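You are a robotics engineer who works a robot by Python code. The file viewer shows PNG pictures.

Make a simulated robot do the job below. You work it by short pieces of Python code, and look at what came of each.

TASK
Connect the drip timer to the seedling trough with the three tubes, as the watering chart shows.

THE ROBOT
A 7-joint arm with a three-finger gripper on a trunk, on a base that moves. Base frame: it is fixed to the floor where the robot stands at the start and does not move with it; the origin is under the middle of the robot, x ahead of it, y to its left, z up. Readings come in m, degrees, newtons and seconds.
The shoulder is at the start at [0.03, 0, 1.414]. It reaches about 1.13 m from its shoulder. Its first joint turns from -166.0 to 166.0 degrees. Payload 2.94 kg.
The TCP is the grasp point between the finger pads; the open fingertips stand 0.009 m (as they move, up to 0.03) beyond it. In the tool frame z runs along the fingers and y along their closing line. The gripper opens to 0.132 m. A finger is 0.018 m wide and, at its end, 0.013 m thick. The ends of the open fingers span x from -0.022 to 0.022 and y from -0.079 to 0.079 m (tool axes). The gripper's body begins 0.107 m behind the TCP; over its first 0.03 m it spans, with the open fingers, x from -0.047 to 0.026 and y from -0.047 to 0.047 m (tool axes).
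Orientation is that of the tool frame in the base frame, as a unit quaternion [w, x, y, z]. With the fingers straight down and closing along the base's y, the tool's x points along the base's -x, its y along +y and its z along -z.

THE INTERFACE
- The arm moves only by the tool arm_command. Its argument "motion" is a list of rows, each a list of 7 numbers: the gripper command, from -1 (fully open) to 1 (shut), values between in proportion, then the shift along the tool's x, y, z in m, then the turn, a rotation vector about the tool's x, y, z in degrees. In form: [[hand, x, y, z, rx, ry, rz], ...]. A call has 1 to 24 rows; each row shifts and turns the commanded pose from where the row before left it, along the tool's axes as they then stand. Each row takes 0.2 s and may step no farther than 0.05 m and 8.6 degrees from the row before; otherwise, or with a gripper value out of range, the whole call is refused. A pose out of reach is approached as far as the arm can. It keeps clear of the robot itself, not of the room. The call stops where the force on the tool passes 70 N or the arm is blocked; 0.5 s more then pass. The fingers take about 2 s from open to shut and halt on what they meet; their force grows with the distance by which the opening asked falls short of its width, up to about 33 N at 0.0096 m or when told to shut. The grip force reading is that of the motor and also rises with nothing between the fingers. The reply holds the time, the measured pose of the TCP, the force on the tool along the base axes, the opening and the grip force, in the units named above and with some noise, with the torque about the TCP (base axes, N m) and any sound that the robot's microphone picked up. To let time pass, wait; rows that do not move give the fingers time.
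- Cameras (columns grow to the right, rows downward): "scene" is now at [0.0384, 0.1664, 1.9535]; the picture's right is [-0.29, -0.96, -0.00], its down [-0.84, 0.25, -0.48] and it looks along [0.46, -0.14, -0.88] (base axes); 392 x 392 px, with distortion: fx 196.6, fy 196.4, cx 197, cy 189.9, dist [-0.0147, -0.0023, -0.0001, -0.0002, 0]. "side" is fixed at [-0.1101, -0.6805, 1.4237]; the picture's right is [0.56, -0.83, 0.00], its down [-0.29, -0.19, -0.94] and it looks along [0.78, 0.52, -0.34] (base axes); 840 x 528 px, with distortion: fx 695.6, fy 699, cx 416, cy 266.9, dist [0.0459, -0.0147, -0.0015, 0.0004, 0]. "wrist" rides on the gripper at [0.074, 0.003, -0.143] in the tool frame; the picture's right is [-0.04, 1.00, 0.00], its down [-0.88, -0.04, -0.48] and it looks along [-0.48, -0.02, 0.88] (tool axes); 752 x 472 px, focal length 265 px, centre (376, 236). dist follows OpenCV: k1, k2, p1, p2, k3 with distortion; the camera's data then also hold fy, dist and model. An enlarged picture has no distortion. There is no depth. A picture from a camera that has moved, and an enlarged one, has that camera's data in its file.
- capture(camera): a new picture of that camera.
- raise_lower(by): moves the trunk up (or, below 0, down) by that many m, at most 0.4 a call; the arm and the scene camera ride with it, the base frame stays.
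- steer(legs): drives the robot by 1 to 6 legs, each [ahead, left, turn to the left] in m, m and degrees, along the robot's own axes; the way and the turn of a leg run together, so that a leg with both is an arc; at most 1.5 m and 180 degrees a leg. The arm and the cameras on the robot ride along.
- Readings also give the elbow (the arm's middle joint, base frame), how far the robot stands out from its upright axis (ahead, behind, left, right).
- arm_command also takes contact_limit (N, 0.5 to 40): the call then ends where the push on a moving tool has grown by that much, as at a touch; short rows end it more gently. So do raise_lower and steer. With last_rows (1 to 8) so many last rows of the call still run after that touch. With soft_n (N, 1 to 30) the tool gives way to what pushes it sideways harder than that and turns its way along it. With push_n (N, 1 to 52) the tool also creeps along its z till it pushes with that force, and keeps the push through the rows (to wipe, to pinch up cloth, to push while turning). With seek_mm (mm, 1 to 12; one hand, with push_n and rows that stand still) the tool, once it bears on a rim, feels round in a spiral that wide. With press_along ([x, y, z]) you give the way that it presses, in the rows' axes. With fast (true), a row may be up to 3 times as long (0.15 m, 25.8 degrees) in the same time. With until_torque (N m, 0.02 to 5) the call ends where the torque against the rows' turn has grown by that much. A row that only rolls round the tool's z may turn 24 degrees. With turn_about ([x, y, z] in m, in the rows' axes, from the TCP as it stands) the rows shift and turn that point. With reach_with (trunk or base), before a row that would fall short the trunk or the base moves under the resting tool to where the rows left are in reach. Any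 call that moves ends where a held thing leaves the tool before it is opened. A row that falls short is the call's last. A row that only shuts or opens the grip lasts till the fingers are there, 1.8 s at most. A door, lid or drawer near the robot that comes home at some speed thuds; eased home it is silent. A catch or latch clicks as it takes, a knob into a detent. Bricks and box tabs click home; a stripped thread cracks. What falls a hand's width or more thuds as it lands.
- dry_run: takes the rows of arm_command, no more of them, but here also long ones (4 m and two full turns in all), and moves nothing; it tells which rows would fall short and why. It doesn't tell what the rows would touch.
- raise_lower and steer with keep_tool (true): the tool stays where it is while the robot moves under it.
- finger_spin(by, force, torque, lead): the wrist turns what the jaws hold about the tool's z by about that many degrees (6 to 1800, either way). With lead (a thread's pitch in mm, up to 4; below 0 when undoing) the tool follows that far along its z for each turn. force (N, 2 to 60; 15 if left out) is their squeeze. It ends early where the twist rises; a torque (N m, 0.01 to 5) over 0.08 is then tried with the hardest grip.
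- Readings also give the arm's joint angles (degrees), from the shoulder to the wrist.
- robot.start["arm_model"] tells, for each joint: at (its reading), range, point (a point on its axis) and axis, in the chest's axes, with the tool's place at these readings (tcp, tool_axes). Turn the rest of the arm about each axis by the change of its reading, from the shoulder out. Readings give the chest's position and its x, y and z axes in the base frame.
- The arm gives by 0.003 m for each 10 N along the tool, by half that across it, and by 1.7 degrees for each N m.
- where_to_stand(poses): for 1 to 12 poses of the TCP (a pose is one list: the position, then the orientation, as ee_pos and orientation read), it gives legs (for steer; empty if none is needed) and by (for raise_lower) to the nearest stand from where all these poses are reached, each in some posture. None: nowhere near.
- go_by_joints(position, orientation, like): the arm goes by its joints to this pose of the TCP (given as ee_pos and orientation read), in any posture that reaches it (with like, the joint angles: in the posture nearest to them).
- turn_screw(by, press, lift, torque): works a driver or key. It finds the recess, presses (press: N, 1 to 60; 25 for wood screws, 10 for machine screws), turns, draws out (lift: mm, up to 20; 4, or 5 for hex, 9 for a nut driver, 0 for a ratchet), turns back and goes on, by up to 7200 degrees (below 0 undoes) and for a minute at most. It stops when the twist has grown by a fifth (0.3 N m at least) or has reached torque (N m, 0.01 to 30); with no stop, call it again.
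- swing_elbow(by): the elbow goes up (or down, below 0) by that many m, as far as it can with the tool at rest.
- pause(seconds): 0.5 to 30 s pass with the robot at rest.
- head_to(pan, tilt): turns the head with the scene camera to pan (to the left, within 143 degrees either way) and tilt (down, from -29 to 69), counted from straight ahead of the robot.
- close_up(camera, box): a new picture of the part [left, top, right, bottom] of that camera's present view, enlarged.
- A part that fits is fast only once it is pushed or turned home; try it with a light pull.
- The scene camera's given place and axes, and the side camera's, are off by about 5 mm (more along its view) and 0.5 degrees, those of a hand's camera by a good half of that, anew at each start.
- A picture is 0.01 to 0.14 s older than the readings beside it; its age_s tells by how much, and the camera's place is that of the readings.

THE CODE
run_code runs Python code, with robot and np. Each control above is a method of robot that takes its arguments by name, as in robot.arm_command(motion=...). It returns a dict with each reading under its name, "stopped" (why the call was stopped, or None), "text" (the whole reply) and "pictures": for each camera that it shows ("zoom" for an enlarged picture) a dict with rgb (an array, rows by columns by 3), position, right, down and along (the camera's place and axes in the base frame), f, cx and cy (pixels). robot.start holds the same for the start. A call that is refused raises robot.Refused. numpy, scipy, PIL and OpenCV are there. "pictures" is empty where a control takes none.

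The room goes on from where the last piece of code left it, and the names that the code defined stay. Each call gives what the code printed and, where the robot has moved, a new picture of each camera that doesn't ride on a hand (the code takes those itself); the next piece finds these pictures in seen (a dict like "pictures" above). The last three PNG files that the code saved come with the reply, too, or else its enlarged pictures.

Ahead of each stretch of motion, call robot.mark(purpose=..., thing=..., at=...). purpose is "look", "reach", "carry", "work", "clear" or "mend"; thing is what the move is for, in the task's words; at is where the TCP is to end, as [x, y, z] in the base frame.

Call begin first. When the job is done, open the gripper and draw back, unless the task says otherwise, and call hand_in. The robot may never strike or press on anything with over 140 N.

Request:
begin()

```text
The code runs in /workdir/runs/start0.
clock: 0.0
ee_pos: [0.26, -0.4553, 1.2946]
orientation: [-0.001, 0.0, 1.0, 0.001]
wrist_force: [-0.2, 0.4, 1.3]
wrist_torque: [0.05, 0.0, 0.01]
opening: 0.132
grip_force: 0.0
joint angles: [63.4, 3.6, 28.5, 99.1, 0.0, 48.8, -63.4]
elbow: [0.1065, -0.1501, 1.8067]
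trunk travel left (down, up): [-0.478, 0.062]
robot x, y, heading: [-0.0007, -0.0012, -0.0]
stands out: [0.32, 0.27, 0.27, 0.544]
chest position: [0.0039, -0.0022, 1.413]
chest axes: [[1.0, 0.0, -0.0021], [0.0, 1.0, 0.0022], [0.0021, -0.0022, 1.0]]
head pan, tilt: [-16.7, 61.1]
at 0 s; pictures: scene, side
```

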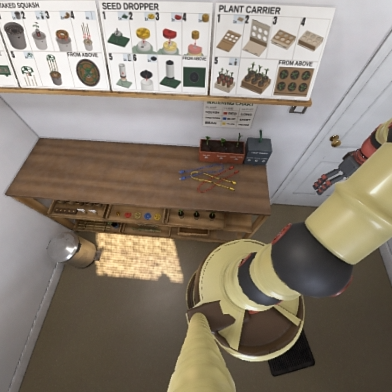

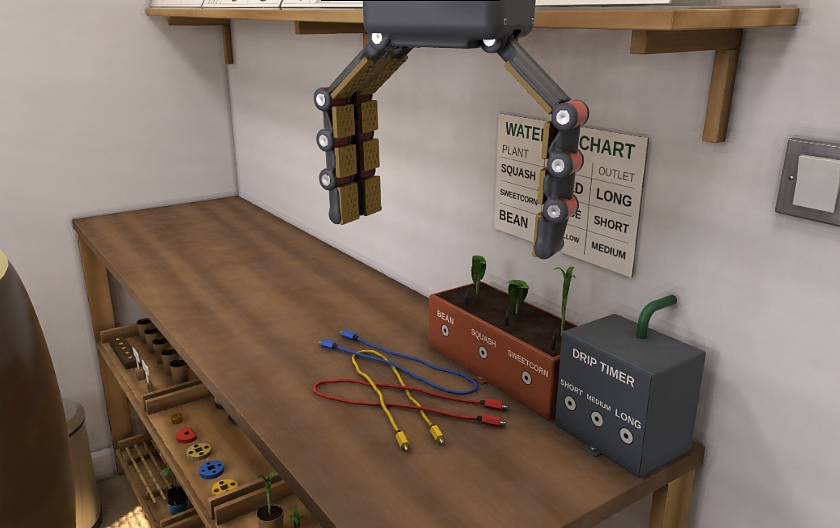

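```python
import json
from PIL import Image
print({k:v for k,v in robot.start.items() if k not in('pictures',)})
for k,p in robot.start['pictures'].items():
    print(k,{a:b for a,b in p.items() if a!='rgb'})
r=robot.close_up(camera='scene',box=[190,85,280,175])
Image.fromarray(r['pictures']['zoom']['rgb']).save('a.png')
print({a:b for a,b in r['pictures']['zoom'].items() if a!='rgb'},r['pictures']['zoom']['rgb'].shape)
r=robot.close_up(camera='side',box=[300,310,530,460])
Image.fromarray(r['pictures']['zoom']['rgb']).save('b.png')
r=robot.close_up(camera='side',box=[420,280,720,480])
Image.fromarray(r['pictures']['zoom']['rgb']).save('c.png')
```

```text
{'stopped': None, 'text': 'clock: 0.0\nee_pos: [0.26, -0.4553, 1.2946]\norientation: [-0.001, 0.0, 1.0, 0.001]\nwrist_force: [-0.2, 0.4, 1.3]\nwrist_torque: [0.05, 0.0, 0.01]\nopening: 0.132\ngrip_force: 0.0\njoint angles: [63.4, 3.6, 28.5, 99.1, 0.0, 48.8, -63.4]\nelbow: [0.1065, -0.1501, 1.8067]\ntrunk travel left (down, up): [-0.478, 0.062]\nrobot x, y, heading: [-0.0007, -0.0012, -0.0]\nstands out: [0.32, 0.27, 0.27, 0.544]\nchest position: [0.0039, -0.0022, 1.413]\nchest axes: [[1.0, 0.0, -0.0021], [0.0, 1.0, 0.0022], [0.0021, -0.0022, 1.0]]\nhead pan, tilt: [-16.7, 61.1]', 'clock': 0.0, 'ee_pos': [0.26, -0.4553, 1.2946], 'orientation': [-0.001, 0.0, 1.0, 0.001], 'wrist_force': [-0.2, 0.4, 1.3], 'wrist_torque': [0.05, 0.0, 0.01], 'opening': 0.132, 'grip_force': 0.0, 'joint angles': [63.4, 3.6, 28.5, 99.1, 0.0, 48.8, -63.4], 'elbow': [0.1065, -0.1501, 1.8067], 'trunk travel left (down, up)': [-0.478, 0.062], 'robot x, y, heading': [-0.0007, -0.0012, -0.0], 'stands out': [0.32, 0.27, 0.27, 0.544], 'chest position': [0.0039, -0.0022, 1.413], 'chest axes': [[1.0, 0.0, -0.0021], [0.0, 1.0, 0.0022], [0.0021, -0.0022, 1.0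]], 'head pan, tilt': [-16.7, 61.1], 'arm_model': {'at': [63.4, 3.56, 28.48, 99.08, 0.03, 48.79, -63.42], 'range': [[-164.0, 164.0], [-84.0, 118.0], [-26.0, 95.0], [2.0, 147.0], [-164.0, 164.0], [-115.0, 115.0], [-172.0, 172.0]], 'point': [[0.0274, 0.0027, -0.1769], [0.027, 0.0031, 0.0011], [0.0328, -0.0088, 0.2243], [0.1013, -0.146, 0.3923], [0.1582, -0.2596, 0.3371], [0.2533, -0.4491, 0.1531], [0.2535, -0.4493, 0.0831]], 'axis': [[0.0021, -0.0022, -1.0], [0.8942, 0.4477, 0.0009], [0.8942, 0.4477, 0.0009], [0.8942, 0.4477, 0.0009], [0.3387, -0.6751, -0.6554], [0.8943, 0.4474, 0.0013], [0.0031, -0.0034, -1.0]], 'slides': [False, False, False, False, False, False, False], 'tcp': [0.2541, -0.45, -0.1149], 'tool_axes': [[-1.0, 0.0, -0.0031], [0.0, 1.0, -0.0034], [0.0031, -0.0034, -1.0]]}}
scene {'position': array([0.0384, 0.1664, 1.9535]), 'right': array([-0.287 , -0.9579, -0.0015]), 'down': array([-0.84  ,  0.2524, -0.4803]), 'along': array([ 0.4604, -0.1366, -0.8771]), 'f': 196.6, 'cx': 197.0, 'cy': 189.9, 'fy': 196.4, 'dist': array([-0.0147, -0.0023, -0.0001, -0.0002,  0.    ]), 'model': 'radial', 'age_s': 0.101}
wrist {'position': array([ 0.1868, -0.4517,  1.4378]), 'right': array([4.230e-02, 9.991e-01, 9.000e-04]), 'down': array([ 0.8786, -0.0377,  0.476 ]), 'along': array([ 0.4757, -0.0193, -0.8794]), 'f': 265.3, 'cx': 376.0, 'cy': 236.0, 'age_s': 0.112}
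side {'position': array([-0.1101, -0.6805,  1.4237]), 'right': array([ 0.5568, -0.8307,  0.    ]), 'down': array([-0.2851, -0.1911, -0.9393]), 'along': array([ 0.7802,  0.523 , -0.3432]), 'f': 695.6, 'cx': 416.0, 'cy': 266.9, 'fy': 699.0, 'dist': array([ 0.0459, -0.0147, -0.0015,  0.0004,  0.    ]), 'model': 'radial', 'age_s': 0.104}
{'position': array([0.0384, 0.1664, 1.9535]), 'right': array([-0.287 , -0.9579, -0.0015]), 'down': array([-0.84  ,  0.2524, -0.4803]), 'along': array([ 0.4604, -0.1366, -0.8771]), 'f': 847.6, 'cx': 30.8, 'cy': 456.0, 'age_s': 0.101} (392, 392, 3)
at 0 s; pictures: a.png, b.png, c.png
```

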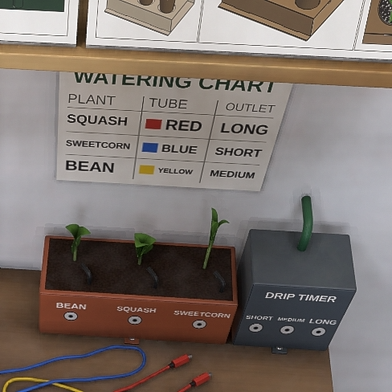

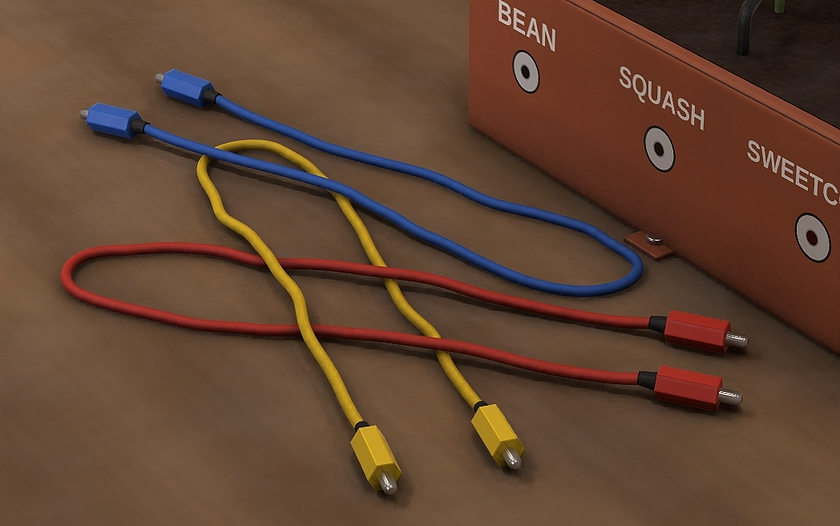

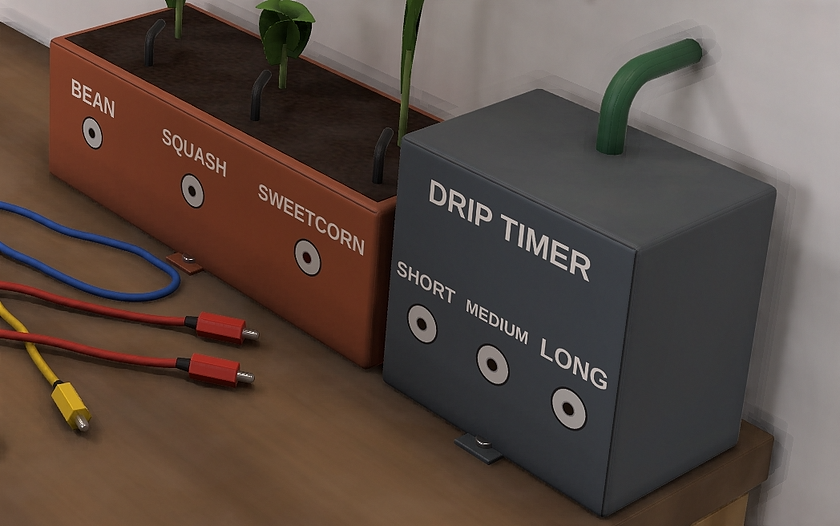

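```python
import cv2
from scipy.spatial.transform import Rotation as Rot
def save(p,name,scale=1):
    im=Image.fromarray(p['rgb'])
    if scale!=1: im=im.resize((int(im.width*scale),int(im.height*scale)),Image.LANCZOS)
    im.save(name)
def zoom(cam,box,name=None,scale=1):
    p=robot.close_up(camera=cam,box=box)['pictures']['zoom']
    if name: save(p,name,scale)
    return p
def cap(cam,name=None,scale=1):
    p=robot.capture(camera=cam)['pictures'][cam]
    if name: save(p,name,scale)
    return p
def ray(p,u,v):
    x=(u-p['cx'])/p['f']; y=(v-p['cy'])/p.get('fy',p['f'])
    if 'dist' in p:
        x,y=cv2.undistortPoints(np.array([[[x,y]]],float),np.eye(3),np.array(p['dist'],float))[0,0]
    d=np.array(p['along'])+x*np.array(p['right'])+y*np.array(p['down'])
    return np.array(p['position'],float),d/np.linalg.norm(d)
def proj(p,X):
    d=np.array(X)-p['position']; z=d@p['along']; x=d@p['right']/z; y=d@p['down']/z
    if 'dist' in p:
        k1,k2,p1,p2,k3=p['dist']; r2=x*x+y*y; k=1+k1*r2+k2*r2*r2+k3*r2**3
        x,y=x*k+2*p1*x*y+p2*(r2+2*x*x), y*k+p1*(r2+2*y*y)+2*p2*x*y
    return np.array([p['cx']+p['f']*x,p['cy']+p.get('fy',p['f'])*y])
def tri(rays):
    A=np.zeros((3,3));b=np.zeros(3)
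    for o,d in rays:
        M=np.eye(3)-np.outer(d,d);A+=M;b+=M@o
    X=np.linalg.solve(A,b)
    return X,[float(np.linalg.norm(np.cross(X-o,d))) for o,d in rays]
def onz(p,u,v,z):
    o,d=ray(p,u,v); return o+d*(z-o[2])/d[2]
np.set_printoptions(precision=4,suppress=True)
w0=cap('wrist','a.png',1.5)
s1=zoom('scene',[174,140,240,206],'b.png',2.5)
s2=zoom('scene',[196,120,276,200],'c.png',2.5)
print({a:b for a,b in w0.items() if a!='rgb'})
```

```text
{'position': array([ 0.1868, -0.4517,  1.4378]), 'right': array([0.0423, 0.9991, 0.0009]), 'down': array([ 0.8786, -0.0377,  0.476 ]), 'along': array([ 0.4757, -0.0193, -0.8794]), 'f': 265.3, 'cx': 376.0, 'cy': 236.0, 'age_s': 0.112}
at 0 s; pictures: a.png, b.png, c.png
```

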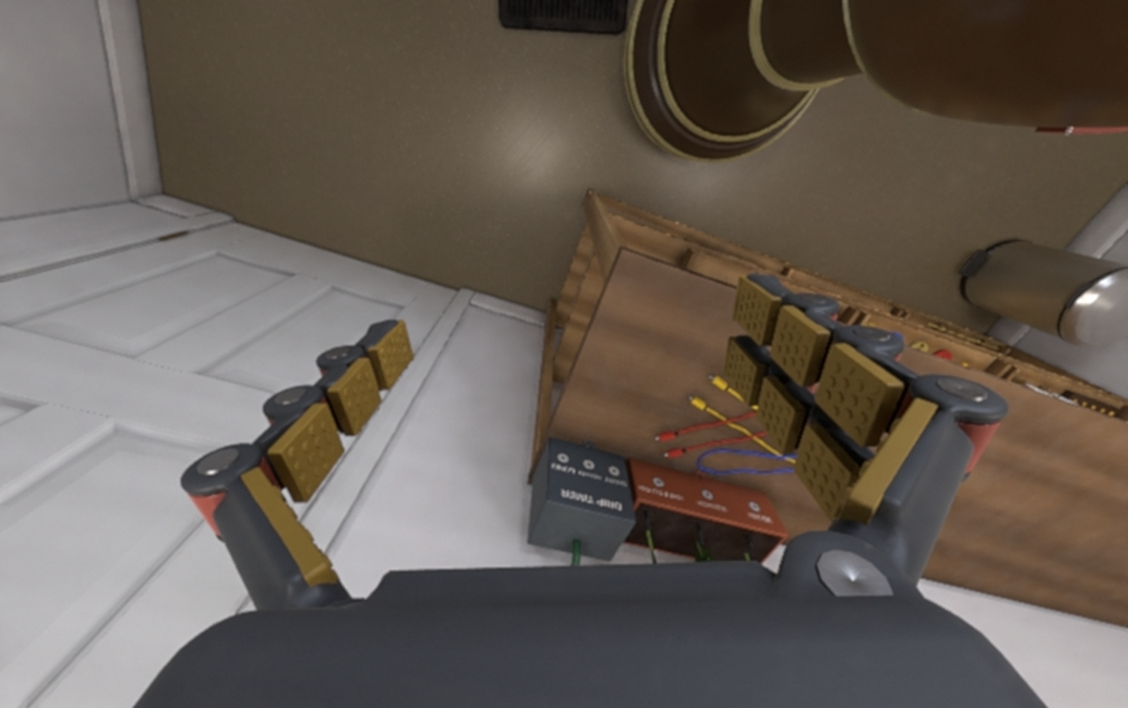

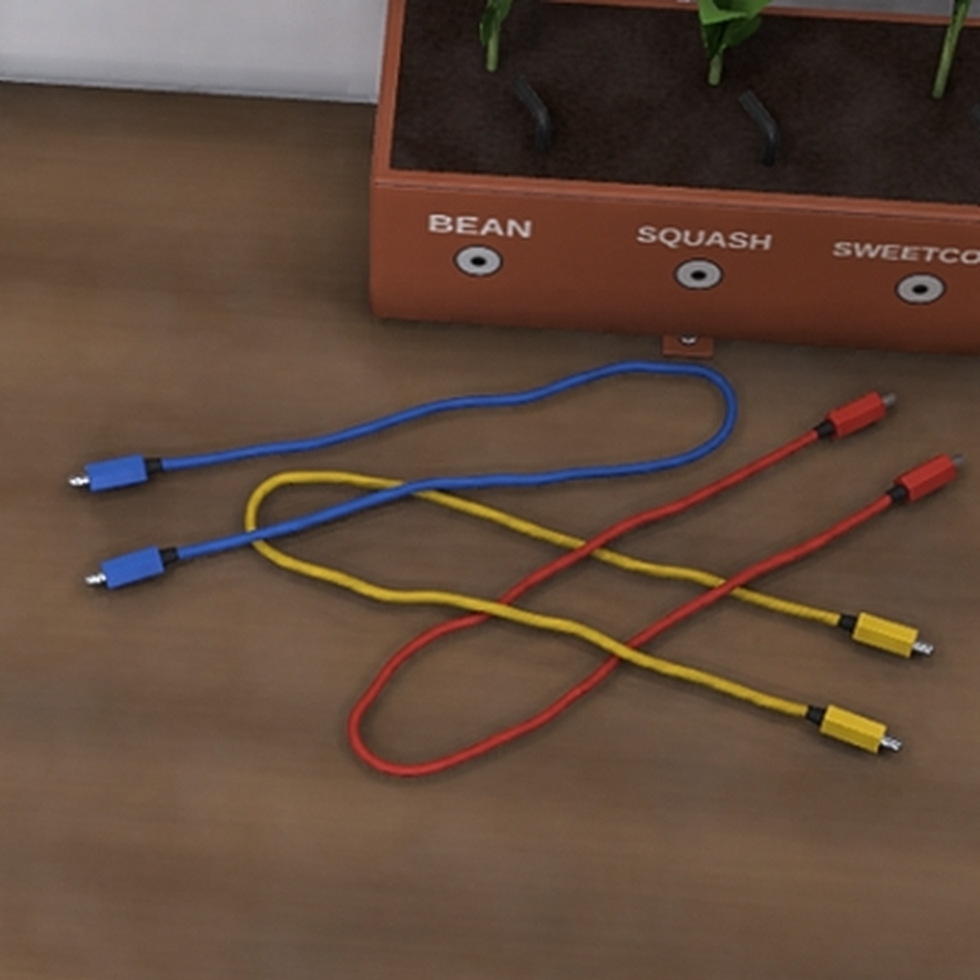

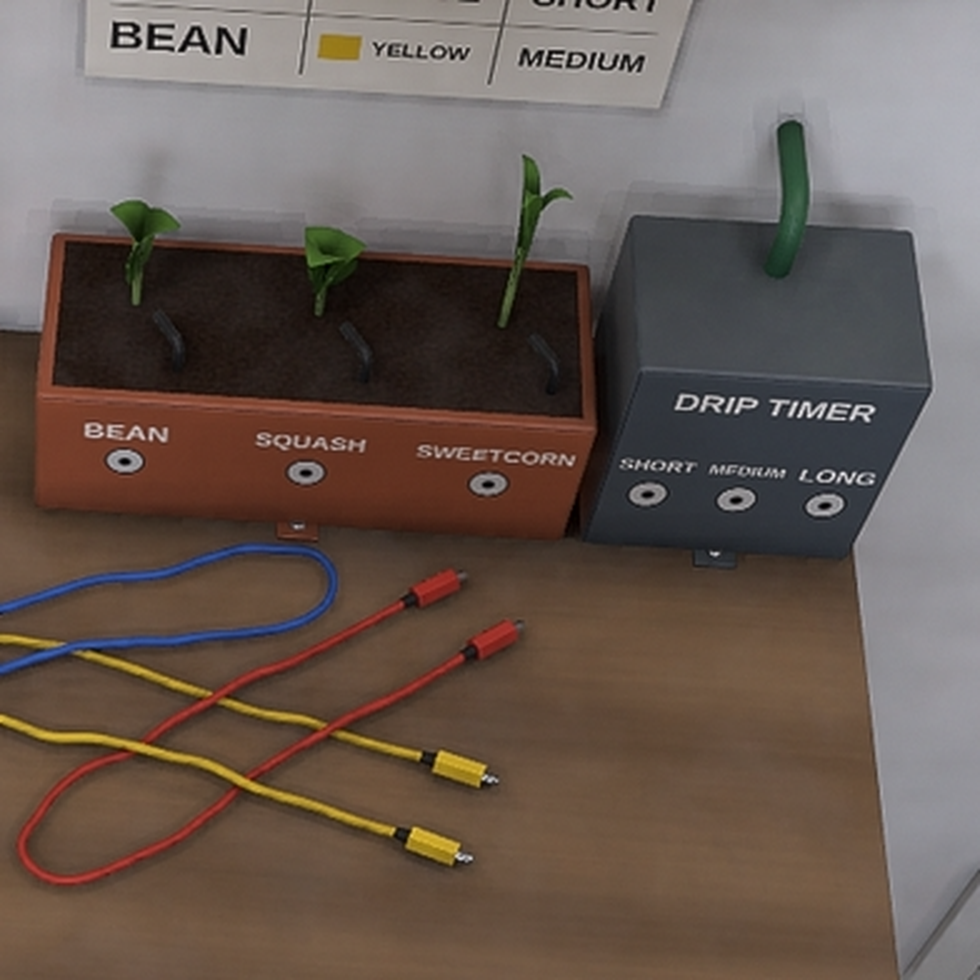

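```python
w1=zoom('wrist',[345,235,535,365],'a.png',1.5)
d1=zoom('side',[300,310,530,460])
d2=zoom('side',[420,280,720,480])
print(d1['rgb'].shape,d2['rgb'].shape,w1['rgb'].shape)
S2={'bean':(125,461),'squash':(305,473),'corn':(487,484),'short':(646,494),'medium':(735,500),'long':(824,506)}
D2={'bean':(92,133),'squash':(192,191),'corn':(308,257),'short':(422,324),'medium':(492,365),'long':(568,409)}
def cs(u,s): return (np.array(u)+0.5)/s-0.5
sock0={}
for k in S2:
    X,e=tri([ray(s2,*cs(S2[k],2.5)),ray(d2,*D2[k])]); sock0[k]=X; print(k,X,np.round(e,4))
# plugs: tip, front of body, rear of body
P1={'b1':((69,481),(147,466)),'b2':((86,580),(163,558)),'r1':((893,397),(831,424)),'r2':((962,459),(903,487)),'y1':((932,649),(856,625)),'y2':((900,744),(823,718))}
PD={'b1':((156,76),(207,95)),'b2':((80,113),(136,125)),'r1':((748,342),(667,324)),'r2':((742,399),(657,380)),'y1':((517,468),(484,412)),'y2':((392,493),(365,435))}
pl0={}
for k in P1:
    a,e=tri([ray(s1,*cs(P1[k][0],2.5)),ray(d1,*PD[k][0])]);b,e2=tri([ray(s1,*cs(P1[k][1],2.5)),ray(d1,*PD[k][1])])
    pl0[k]=(a,b);print(k,a,b,np.linalg.norm(a-b),np.degrees(np.arctan2(*(a-b)[[1,0]])),np.round(e+e2,4))
```

```text
(526, 840, 3) (526, 840, 3) (472, 752, 3)
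bean [ 0.802  -0.1253  0.9181] [0.0029 0.0029]
squash [ 0.767  -0.2166  0.9174] [0.0032 0.0032]
corn [ 0.7323 -0.3086  0.9171] [0.0036 0.0036]
short [ 0.7015 -0.3883  0.9166] [0.0035 0.0035]
medium [ 0.6839 -0.4325  0.9167] [0.0035 0.0035]
long [ 0.6665 -0.4766  0.9168] [0.0036 0.0036]
b1 [0.767  0.0757 0.8772] [0.765  0.0405 0.8767] 0.035286927750456 86.75277885403467 [0.0023 0.0023 0.0022 0.0022]
b2 [0.7149 0.0814 0.8761] [0.7156 0.0462 0.8784] 0.03529426393846804 91.0748082902901 [0.0018 0.0018 0.0026 0.0026]
r1 [ 0.7066 -0.2935  0.8748] [ 0.6989 -0.2599  0.8767] 0.03452652831098147 -77.10414251935265 [0.0034 0.0034 0.0026 0.0026]
r2 [ 0.6668 -0.3107  0.8744] [ 0.6576 -0.2777  0.8773] 0.03432145339172748 -74.49473093326594 [0.0037 0.0037 0.0025 0.0025]
y1 [ 0.5785 -0.2599  0.8733] [ 0.5978 -0.2319  0.8774] 0.03418879491186121 -124.47870013214242 [0.0026 0.0026 0.0032 0.0032]
y2 [ 0.5389 -0.229   0.8731] [ 0.559  -0.2016  0.877 ] 0.03422293525465125 -126.24527336727346 [0.0023 0.0023 0.0031 0.0031]
at 0 s; pictures: a.png
```

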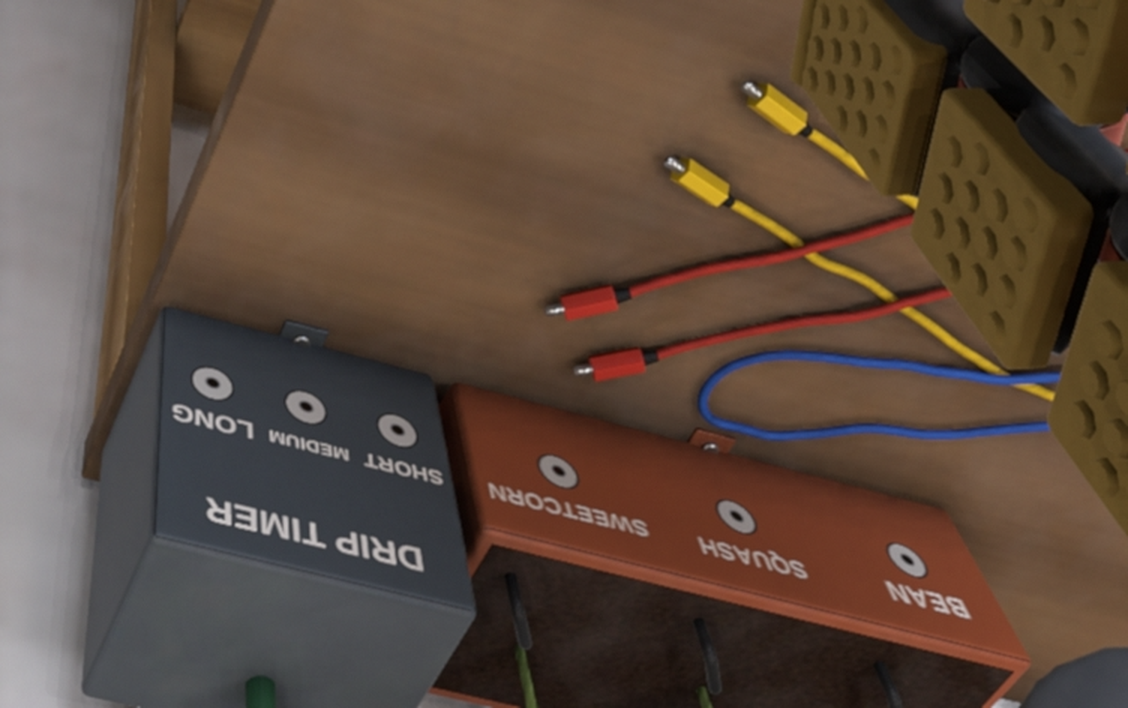

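```python
pa=zoom('side',[540,375,660,451],'a.png',1.3)
pb=zoom('side',[385,385,515,467],'b.png',1.3)
pc=zoom('side',[290,0,730,276],'c.png',1.3)
```

```text
at 0 s; pictures: a.png, b.png, c.png
```

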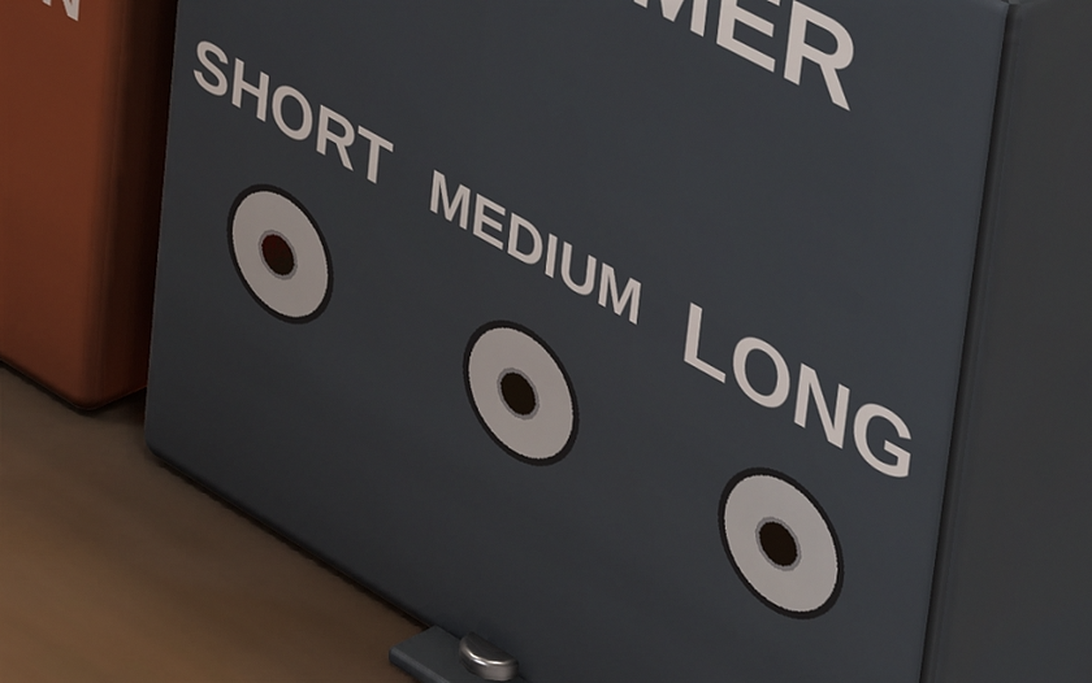

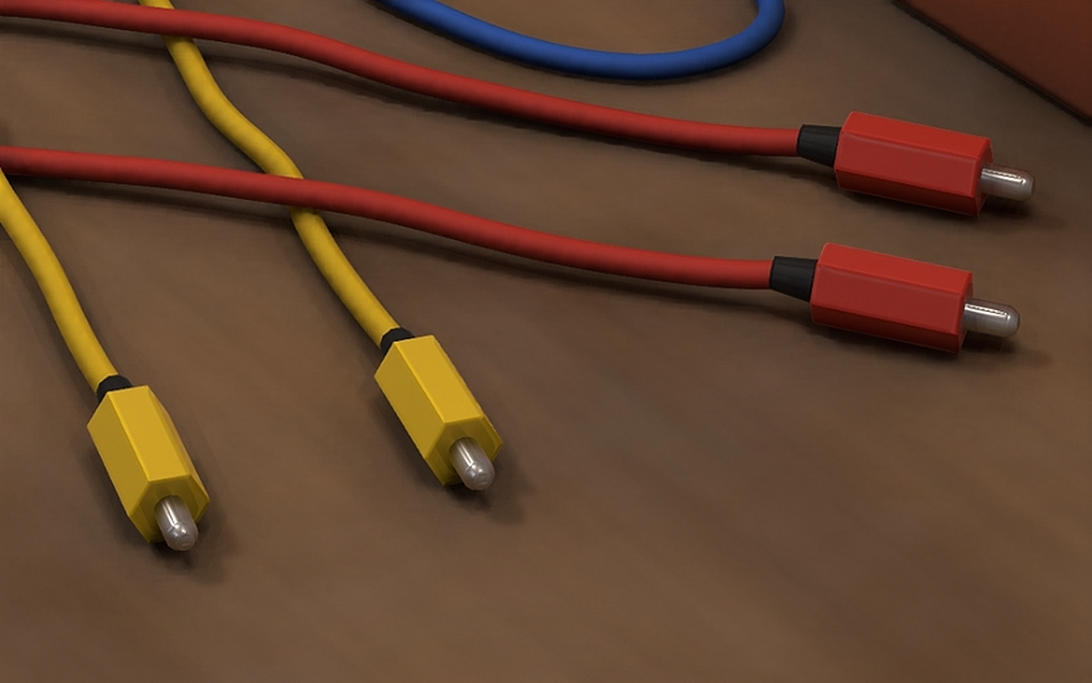

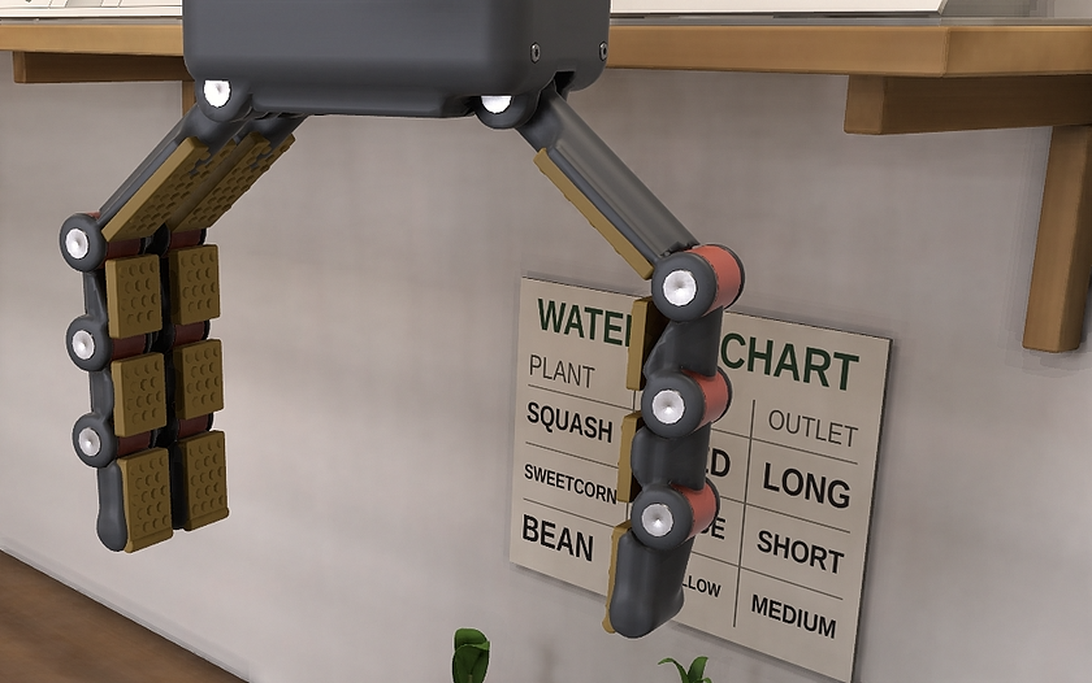

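```python
from scipy.optimize import least_squares
def q2R(q): return Rot.from_quat([q[1],q[2],q[3],q[0]]).as_matrix()
def R2q(R):
    x,y,z,w=Rot.from_matrix(R).as_quat(); return [w,x,y,z]
def zoom_at(cam,full,X,mag=6,name=None,scale=1):
    H,W=full['rgb'].shape[:2]; u,v=proj(full,X); w=W/mag;h=H/mag
    l=min(max(u-w/2,0),W-w);t=min(max(v-h/2,0),H-h)
    return zoom(cam,[int(round(l)),int(round(t)),int(round(l+w)),int(round(t+h))],name,scale)
def find_ring(p,X,maxd=60):
    im=p['rgb'].astype(np.float32); g=im.min(2)
    u0=proj(p,X); dist=np.linalg.norm(np.array(X)-p['position']); rpx=0.011*p['f']/((np.array(X)-p['position'])@p['along'])
    x0,y0=int(max(u0[0]-maxd-rpx*1.5,0)),int(max(u0[1]-maxd-rpx*1.5,0))
    sub=g[y0:int(u0[1]+maxd+rpx*1.5),x0:int(u0[0]+maxd+rpx*1.5)]
    if sub.size<100: return None
    K=4; sub=cv2.resize(cv2.GaussianBlur(sub,(0,0),0.6),None,fx=K,fy=K,interpolation=cv2.INTER_CUBIC)
    hi=np.percentile(sub,99); best=None
    for fr in (0.6,0.5,0.7,0.4):
        m=(sub>hi*fr).astype(np.uint8)
        cn,hier=cv2.findContours(m,cv2.RETR_CCOMP,cv2.CHAIN_APPROX_NONE)
        for i,c in enumerate(cn):
            if hier[0][i][3]!=-1 or len(c)<30 or hier[0][i][2]==-1: continue
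            e=cv2.fitEllipse(c); a=cv2.contourArea(c)
            if not 0.6*rpx<max(e[1])/2/K<1.6*rpx: continue
            if abs(a/(np.pi*e[1][0]*e[1][1]/4)-1)>0.03: continue
            pts=c[:,0,:]-np.array(e[0]); th=np.radians(e[2]); A=np.array([[np.cos(th),np.sin(th)],[-np.sin(th),np.cos(th)]])
            q=(pts@A.T)/(np.array(e[1])/2); res=np.std(np.linalg.norm(q,axis=1))
            if res>0.03: continue
            uv=(np.array(e[0])+0.5)/K-0.5+[x0,y0]; dd=np.linalg.norm(uv-u0)
            if dd<maxd and (best is None or dd<best[0]): best=(dd,uv,max(e[1])/K/p['f']*((np.array(X)-p['position'])@p['along']),res)
        if best: break
    return best
def meta(p): return {k:v for k,v in p.items() if k!='rgb'}
obs=[]  # (cam, meta, name, uv)
full={c:robot.start['pictures'][c] for c in ('scene','side','wrist')}
for c in full:
    for k in sock0:
        p=zoom_at(c,full[c],sock0[k]); b=find_ring(p,sock0[k],maxd=0.015*p['f']/np.linalg.norm(sock0[k]-p['position']))
        print(c,k,None if b is None else (np.round(b[1]-proj(p,sock0[k]),1),round(b[2],4),round(b[3],3)))
        if b: obs.append((c,meta(p),k,b[1]))
for k in sock0:
    print(k,*tri([ray(m,*uv) for c,m,kk,uv in obs if kk==k]))
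```

```text
scene bean (array([-1. ,  2.4]), np.float64(0.0186), np.float64(0.015))
scene squash (array([-0.7,  2.2]), np.float64(0.0189), np.float64(0.018))
scene corn (array([-0.8,  2.9]), np.float64(0.0191), np.float64(0.018))
scene short (array([-0.3,  2.9]), np.float64(0.0196), np.float64(0.014))
scene medium (array([-0.6,  2.8]), np.float64(0.0201), np.float64(0.015))
scene long (array([-1.1,  2.7]), np.float64(0.0203), np.float64(0.014))
side bean (array([ 8.3, -7.4]), np.float64(0.0193), np.float64(0.004))
side squash (array([10.2, -8.8]), np.float64(0.0194), np.float64(0.003))
side corn (array([ 9.8, -9.3]), np.float64(0.0197), np.float64(0.004))
side short (array([ 11.7, -11.1]), np.float64(0.0201), np.float64(0.003))
side medium (array([ 13.3, -12. ]), np.float64(0.0204), np.float64(0.003))
side long (array([ 14.6, -12.6]), np.float64(0.0207), np.float64(0.003))
wrist bean (array([8.3, 9.5]), np.float64(0.0226), np.float64(0.006))
wrist squash (array([ 7.9, 10.1]), np.float64(0.0215), np.float64(0.005))
wrist corn (array([8.3, 9.5]), np.float64(0.0206), np.float64(0.005))
wrist short (array([ 7.9, 10.5]), np.float64(0.02), np.float64(0.005))
wrist medium (array([ 7.8, 11.3]), np.float64(0.0198), np.float64(0.005))
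wrist long (array([ 7.8, 11.9]), np.float64(0.0196), np.float64(0.006))
bean [ 0.802  -0.1244  0.9203] [0.0038407123594758896, 0.0029685928337523804, 0.0030008870342632366]
squash [ 0.7671 -0.2159  0.9198] [0.003855507085683021, 0.00309791494894312, 0.0031049705329471624]
corn [ 0.732  -0.3075  0.9193] [0.004160528299641263, 0.0032880457488743933, 0.003296526009218369]
short [ 0.7012 -0.3873  0.9192] [0.004433050965706965, 0.0034215698809715164, 0.003602008786452983]
medium [ 0.6843 -0.4315  0.919 ] [0.004555897391150449, 0.003477818950279375, 0.0037097162388176727]
long [ 0.6677 -0.4755  0.9186] [0.004670594031530803, 0.003502396035066048, 0.003751219186660023]
at 0 s; pictures: 029_zoom.png, 030_zoom.png, 031_zoom.png
```

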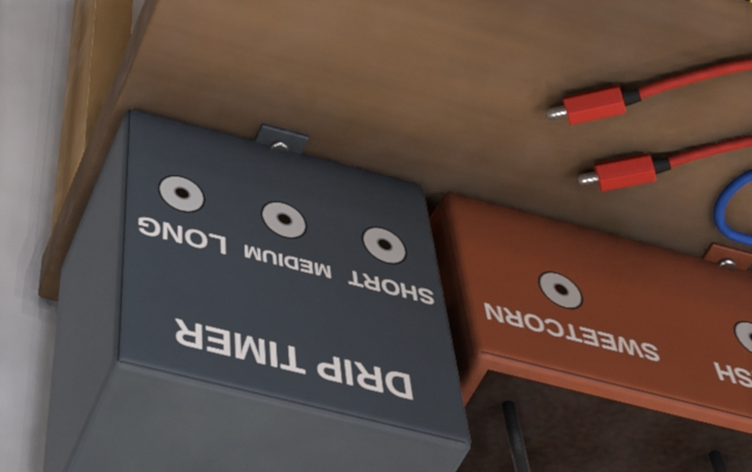

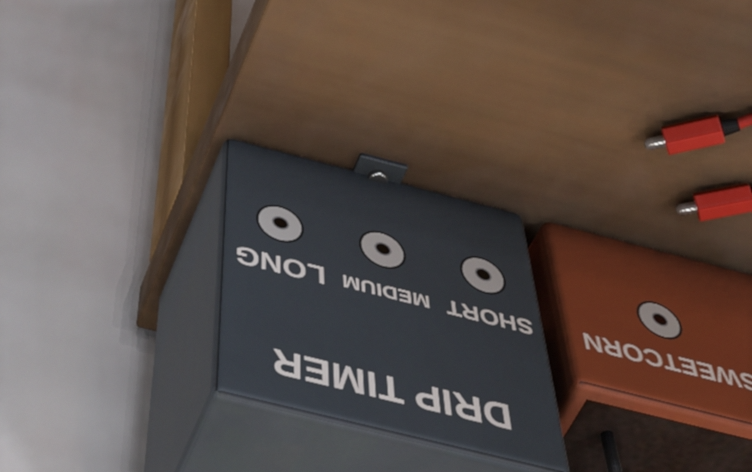

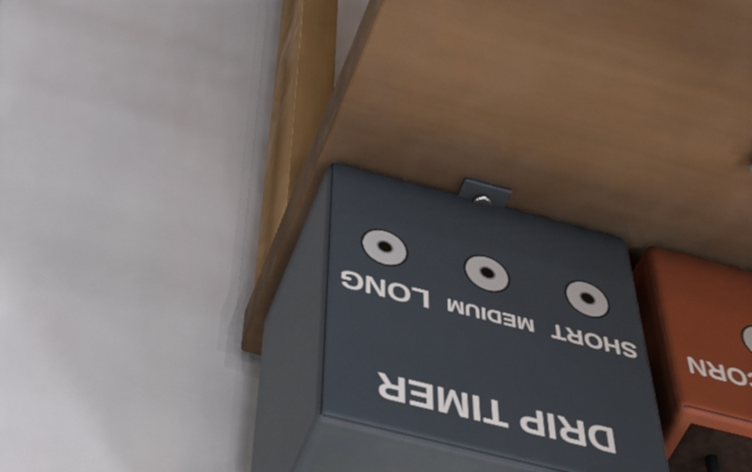

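```python
sA=zoom('scene',[260,70,330,140],'a.png',2)
wA=zoom('wrist',[100,170,330,330],'b.png',1.4)
wB=zoom('wrist',[460,160,720,400],'c.png',1.4)
print(wA['rgb'].shape,wB['rgb'].shape)
# timer top corners
for nm,a,b in [('timer top FL',(640,369),(402,139)),('timer top FR',(932,384),(637,251)),('timer top BR',(912,231),(775,189)),('timer bot FR',(845,557),(603,516)),('trough top FL',(37,392),(51,41)),('trough top FR',(596,423),(378,205)),('hose base',(777,272),(609,152)),('hose wall',(790,128),(697,48))]:
    X,e=tri([ray(s2,*cs(a,2.5)),ray(d2,*b)]);print(nm,X,np.round(e,4))
```

```text
(472, 752, 3) (472, 752, 3)
timer top FL [ 0.7127 -0.3657  1.0129] [0.0028 0.0028]
timer top FR [ 0.6603 -0.5012  1.0139] [0.0024 0.0024]
timer top BR [ 0.7558 -0.5388  1.0148] [0.0032 0.0032]
timer bot FR [ 0.6593 -0.501   0.87  ] [0.0035 0.0035]
trough top FL [ 0.8232 -0.0811  0.9649] [0.0018 0.0018]
trough top FR [ 0.7172 -0.3536  0.9695] [0.0029 0.0029]
hose base [ 0.751  -0.4596  1.0147] [0.0037 0.0037]
hose wall [ 0.8078 -0.4821  1.0561] [0.0048 0.0048]
at 0 s; pictures: a.png, b.png, c.png
```

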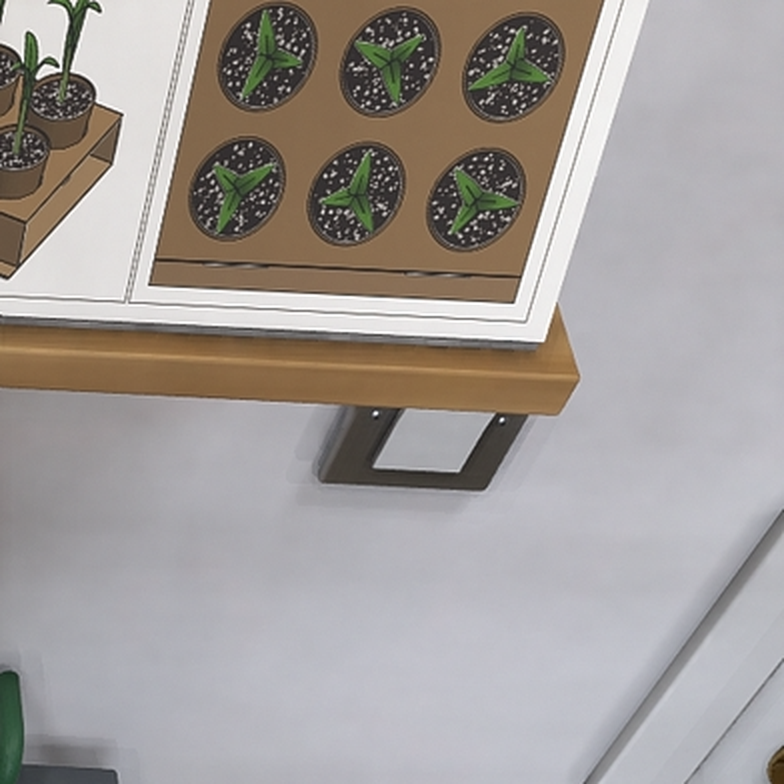

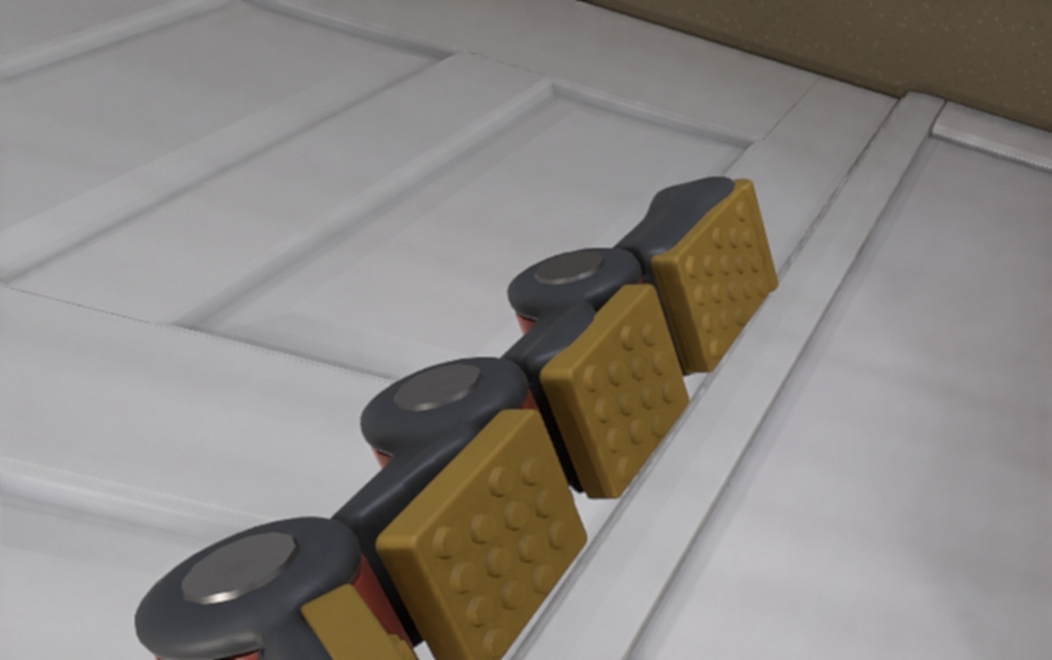

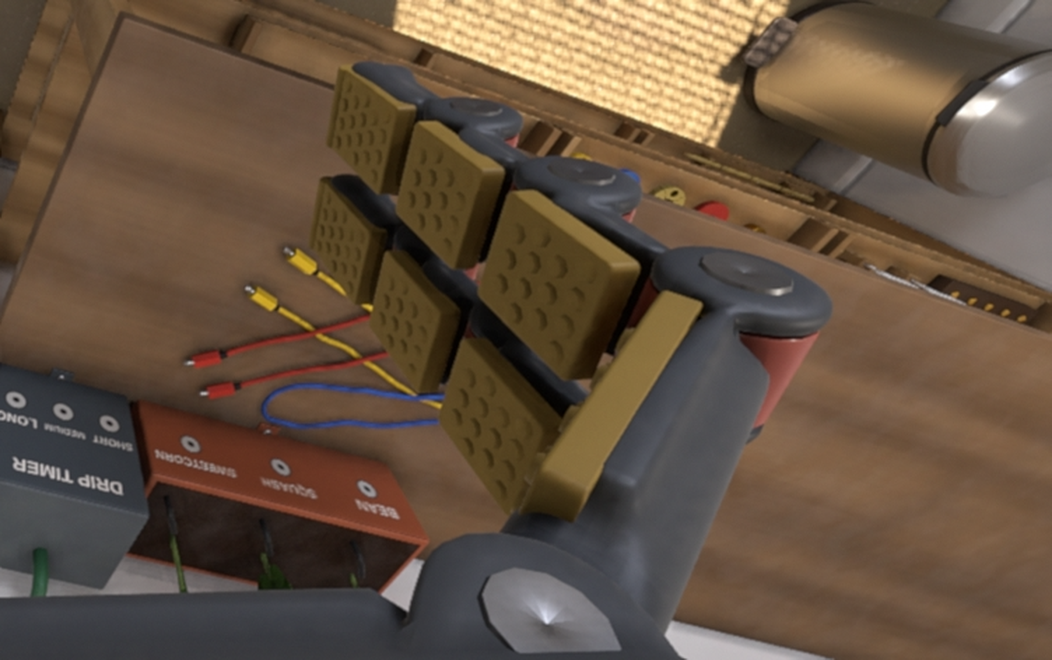

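```python
sd=full['side']
X,e=tri([ray(sA,*cs((560,413),2)),ray(sd,785,26)]);print('shelf corner',X,e)
n=np.array([0.9338,-0.3578,0]);t=np.array([0.3578,0.9338,0]);O=np.array([0.7671,-0.2159,0])
def td(X): r=np.array(X)-O; return np.array([r@t,-r@n,X[2]])
print(td(X))
T0=np.array(robot.start['ee_pos']);R0=q2R(robot.start['orientation'])
for nm,a,b in [('2f knuckle1',(747,273),(76,243)),('2f knuckle2',(582,175),(82,344)),('2f knuckle3',(474,108),(88,442)),('2f base',(549,620),(216,90)),('2f padtip rear',(338,68),(133,551)),('2f padtip front',(310,250),(229,517))]:
    X,e=tri([ray(wB,*cs(a,1.4)),ray(pc,*cs(b,1.3))]);print(nm,R0.T@(X-T0),np.round(e,4))
for nm,a,b in [('th knuckle1',(240,568),(680,288)),('th knuckle2',(437,387),(668,407)),('th knuckle3',(569,267),(657,519)),('th padtip',(750,182),(606,628))]:
    X,e=tri([ray(wA,*cs(a,1.4)),ray(pc,*cs(b,1.3))]);print(nm,R0.T@(X-T0),np.round(e,4))
def Rdown(yaw):
    a=np.radians(yaw); f=np.array([np.cos(a),np.sin(a),0]); x=-f; z=np.array([0,0,-1.]); return np.array([x,np.cross(z,x),z]).T
poses=[]
for k,(a,b) in pl0.items():
    yaw=np.degrees(np.arctan2(*(a-b)[[1,0]])); poses.append([b[0],b[1],0.899]+R2q(Rdown(yaw)))
for k,X in sock0.items():
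    P=X-0.022*n+[0,0,0.024]; poses.append(list(P)+R2q(Rdown(-21)))
poses=[[float(v) for v in p] for p in poses]
print(robot.where_to_stand(poses=poses)['text'])
```

```text
shelf corner [ 0.6204 -0.5644  1.3821] [0.03198167773009396, 0.031981677730093847]
[-0.3779  0.0122  1.3821]
2f knuckle1 [ 0.0256  0.0807 -0.0761] [0.0008 0.0008]
2f knuckle2 [ 0.0247  0.0809 -0.0499] [0.0007 0.0007]
2f knuckle3 [ 0.0249  0.08   -0.0237] [0.0007 0.0007]
2f base [ 0.025   0.0358 -0.114 ] [0.001 0.001]
2f padtip rear [0.0232 0.0676 0.005 ] [0.0011 0.0011]
2f padtip front [-0.0223  0.0691  0.0063] [0.001 0.001]
th knuckle1 [ 0.0112 -0.0788 -0.0749] [0.0007 0.0007]
th knuckle2 [ 0.0115 -0.0781 -0.0489] [0.0008 0.0008]
th knuckle3 [ 0.0116 -0.0773 -0.0232] [0.001 0.001]
th padtip [ 0.0098 -0.0654  0.0057] [0.0012 0.0012]
legs: [[0.15, 0.0, 0.0]]
by: 0.0
at 0 s; pictures: scene, side
```

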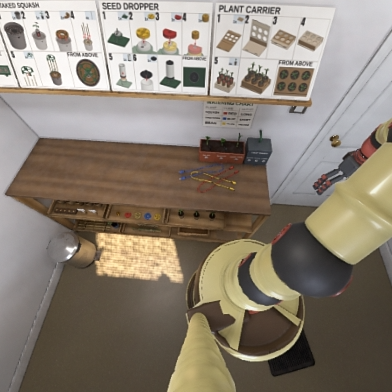

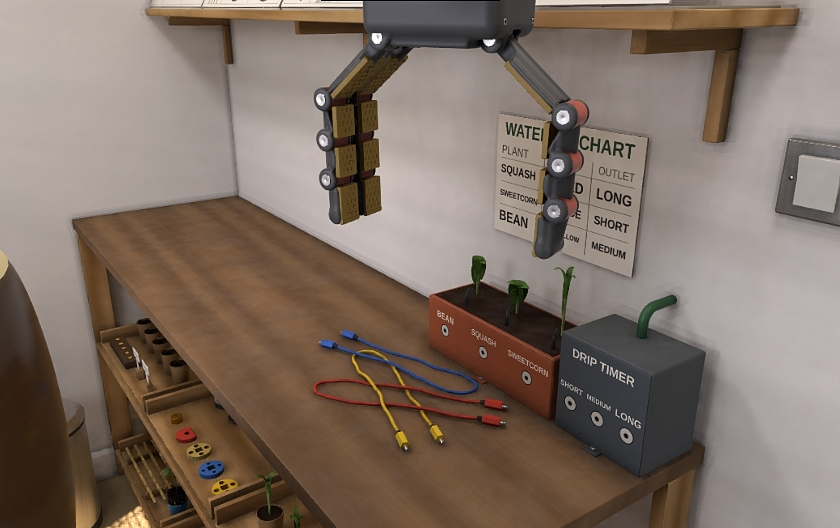

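```python
X,e=tri([ray(sA,*cs((560,413),2)),ray(pc,*cs((945,77),1.3))]);print('shelf corner',X,e,td(X))
sc=full['scene']
for uv in [(7,194),(270,213),(266,166),(40,139)]: X=onz(sc,*uv,0.87); print(uv,X,td(X))
print('robot',td([0,0,0]))
X=onz(w0,622/1.5,249/1.5,0.87);print(X,td(X))
def rel_row(P0,R0,P1,R1,g):
    return [float(g)]+[float(v) for v in R0.T@(np.array(P1)-P0)]+[float(v) for v in np.degrees(Rot.from_matrix(R0.T@R1).as_rotvec())]
for nm,p in zip(list(pl0)+list(sock0),poses):
    r=robot.dry_run(motion=[rel_row(T0,R0,p[:3],q2R(p[3:]),0)])
    print(nm,r['text'].replace('\n',' | '))
```

```text
shelf corner [ 0.5765 -0.4965  1.4022] [0.0035126302457863462, 0.0035126302457864304] [-0.3302  0.0776  1.4022]
(7, 194) [0.9243 1.1563 0.87  ] [1.3376 0.3442 0.87  ]
(270, 213) [ 0.3335 -0.371   0.87  ] [-0.3     0.3493  0.87  ]
(266, 166) [ 0.6494 -0.5008  0.87  ] [-0.3081  0.008   0.87  ]
(40, 139) [1.3564 0.9912 0.87  ] [ 1.338  -0.1184  0.87  ]
robot [-0.0729  0.7936  0.    ]
[ 0.3281 -0.3747  0.87  ] [-0.3054  0.3531  0.87  ]
b1 every row is in reach
b2 every row is in reach
r1 every row is in reach
r2 every row is in reach
y1 every row is in reach
y2 every row is in reach
bean every row is in reach
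squash every row is in reach
corn every row is in reach
short every row is in reach
medium every row is in reach
long every row is in reach
at 0 s; pictures: scene, side
```

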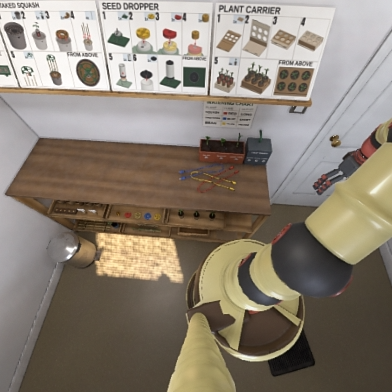

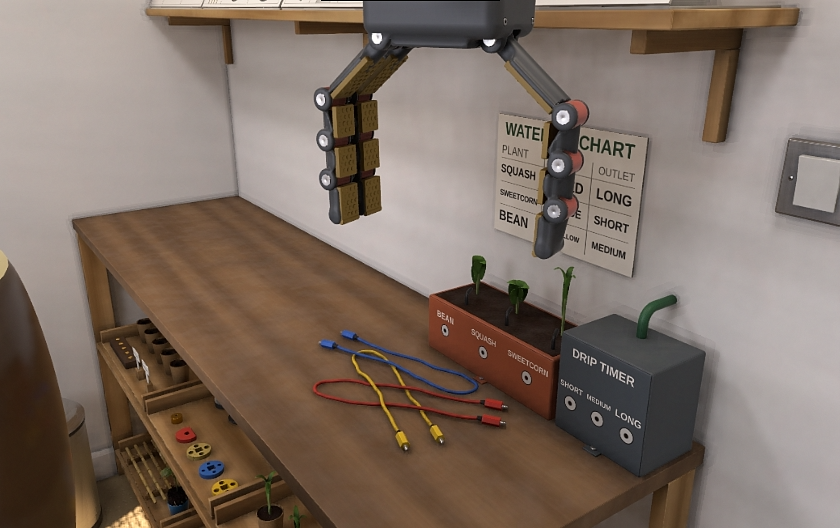

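```python
robot.mark(purpose='reach',thing='red tube',at=[0.26,-0.455,1.115])
last=robot.raise_lower(by=-0.18)
print(last['text'])
poselog=[]
def look_sockets(cam,names=None,mag=6,tol=0.012,store=True):
    f=cap(cam); out={}
    for k in (names or sock0):
        u=proj(f,sock0[k]); H,W=f['rgb'].shape[:2]
        if (sock0[k]-f['position'])@f['along']<0.02 or not(5<u[0]<W-5 and 5<u[1]<H-5): continue
        dist=np.linalg.norm(sock0[k]-f['position'])
        m=min(mag,H/(0.06*f['f']/dist))
        p=zoom_at(cam,f,sock0[k],m); b=find_ring(p,sock0[k],maxd=tol*p['f']/dist)
        if b:
            out[k]=(meta(p),b[1])
            if store: obs.append((cam,meta(p),k,b[1]))
        print(cam,k,None if b is None else (np.round((b[1]-proj(p,sock0[k]))*dist/p['f']*1000,1),round(b[2],4),round(b[3],3)))
    return f,out
for k in sock0: sock0[k]=tri([ray(m,*uv) for c,m,kk,uv in obs if kk==k])[0]
f,_=look_sockets('wrist'); save(f,'a.png')
f,_=look_sockets('scene')
```

```text
clock: 2.8
ee_pos: [0.2592, -0.4543, 1.1142]
orientation: [-0.001, 0.0, 1.0, 0.001]
wrist_force: [-0.1, -0.1, -0.3]
wrist_torque: [0.01, -0.01, 0.03]
opening: 0.132
grip_force: 0.0
joint angles: [63.4, 3.4, 29.0, 98.6, 0.0, 48.9, -63.4]
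elbow: [0.1045, -0.1482, 1.6262]
trunk travel left (down, up): [-0.298, 0.242]
robot x, y, heading: [-0.0007, -0.0012, -0.0]
stands out: [0.32, 0.27, 0.27, 0.544]
chest position: [0.0021, -0.0021, 1.2343]
chest axes: [[1.0, 0.0, -0.0021], [0.0, 1.0, 0.0021], [0.0021, -0.0021, 1.0]]
head pan, tilt: [-16.7, 61.1]
wrist bean None
wrist squash None
wrist corn None
wrist short None
wrist medium None
wrist long (array([ 1.8, -2.2]), np.float64(0.0203), np.float64(0.004))
scene bean (array([-1. ,  6.2]), np.float64(0.0187), np.float64(0.012))
scene squash (array([-1.2,  6.4]), np.float64(0.0189), np.float64(0.01))
scene corn (array([-1.1,  6.8]), np.float64(0.0196), np.float64(0.013))
scene short (array([-1.9,  6.7]), np.float64(0.02), np.float64(0.01))
scene medium (array([-1.9,  7. ]), np.float64(0.0204), np.float64(0.01))
scene long (array([-1.9,  7. ]), np.float64(0.0206), np.float64(0.01))
at 3 s; pictures: scene, side, a.png
```

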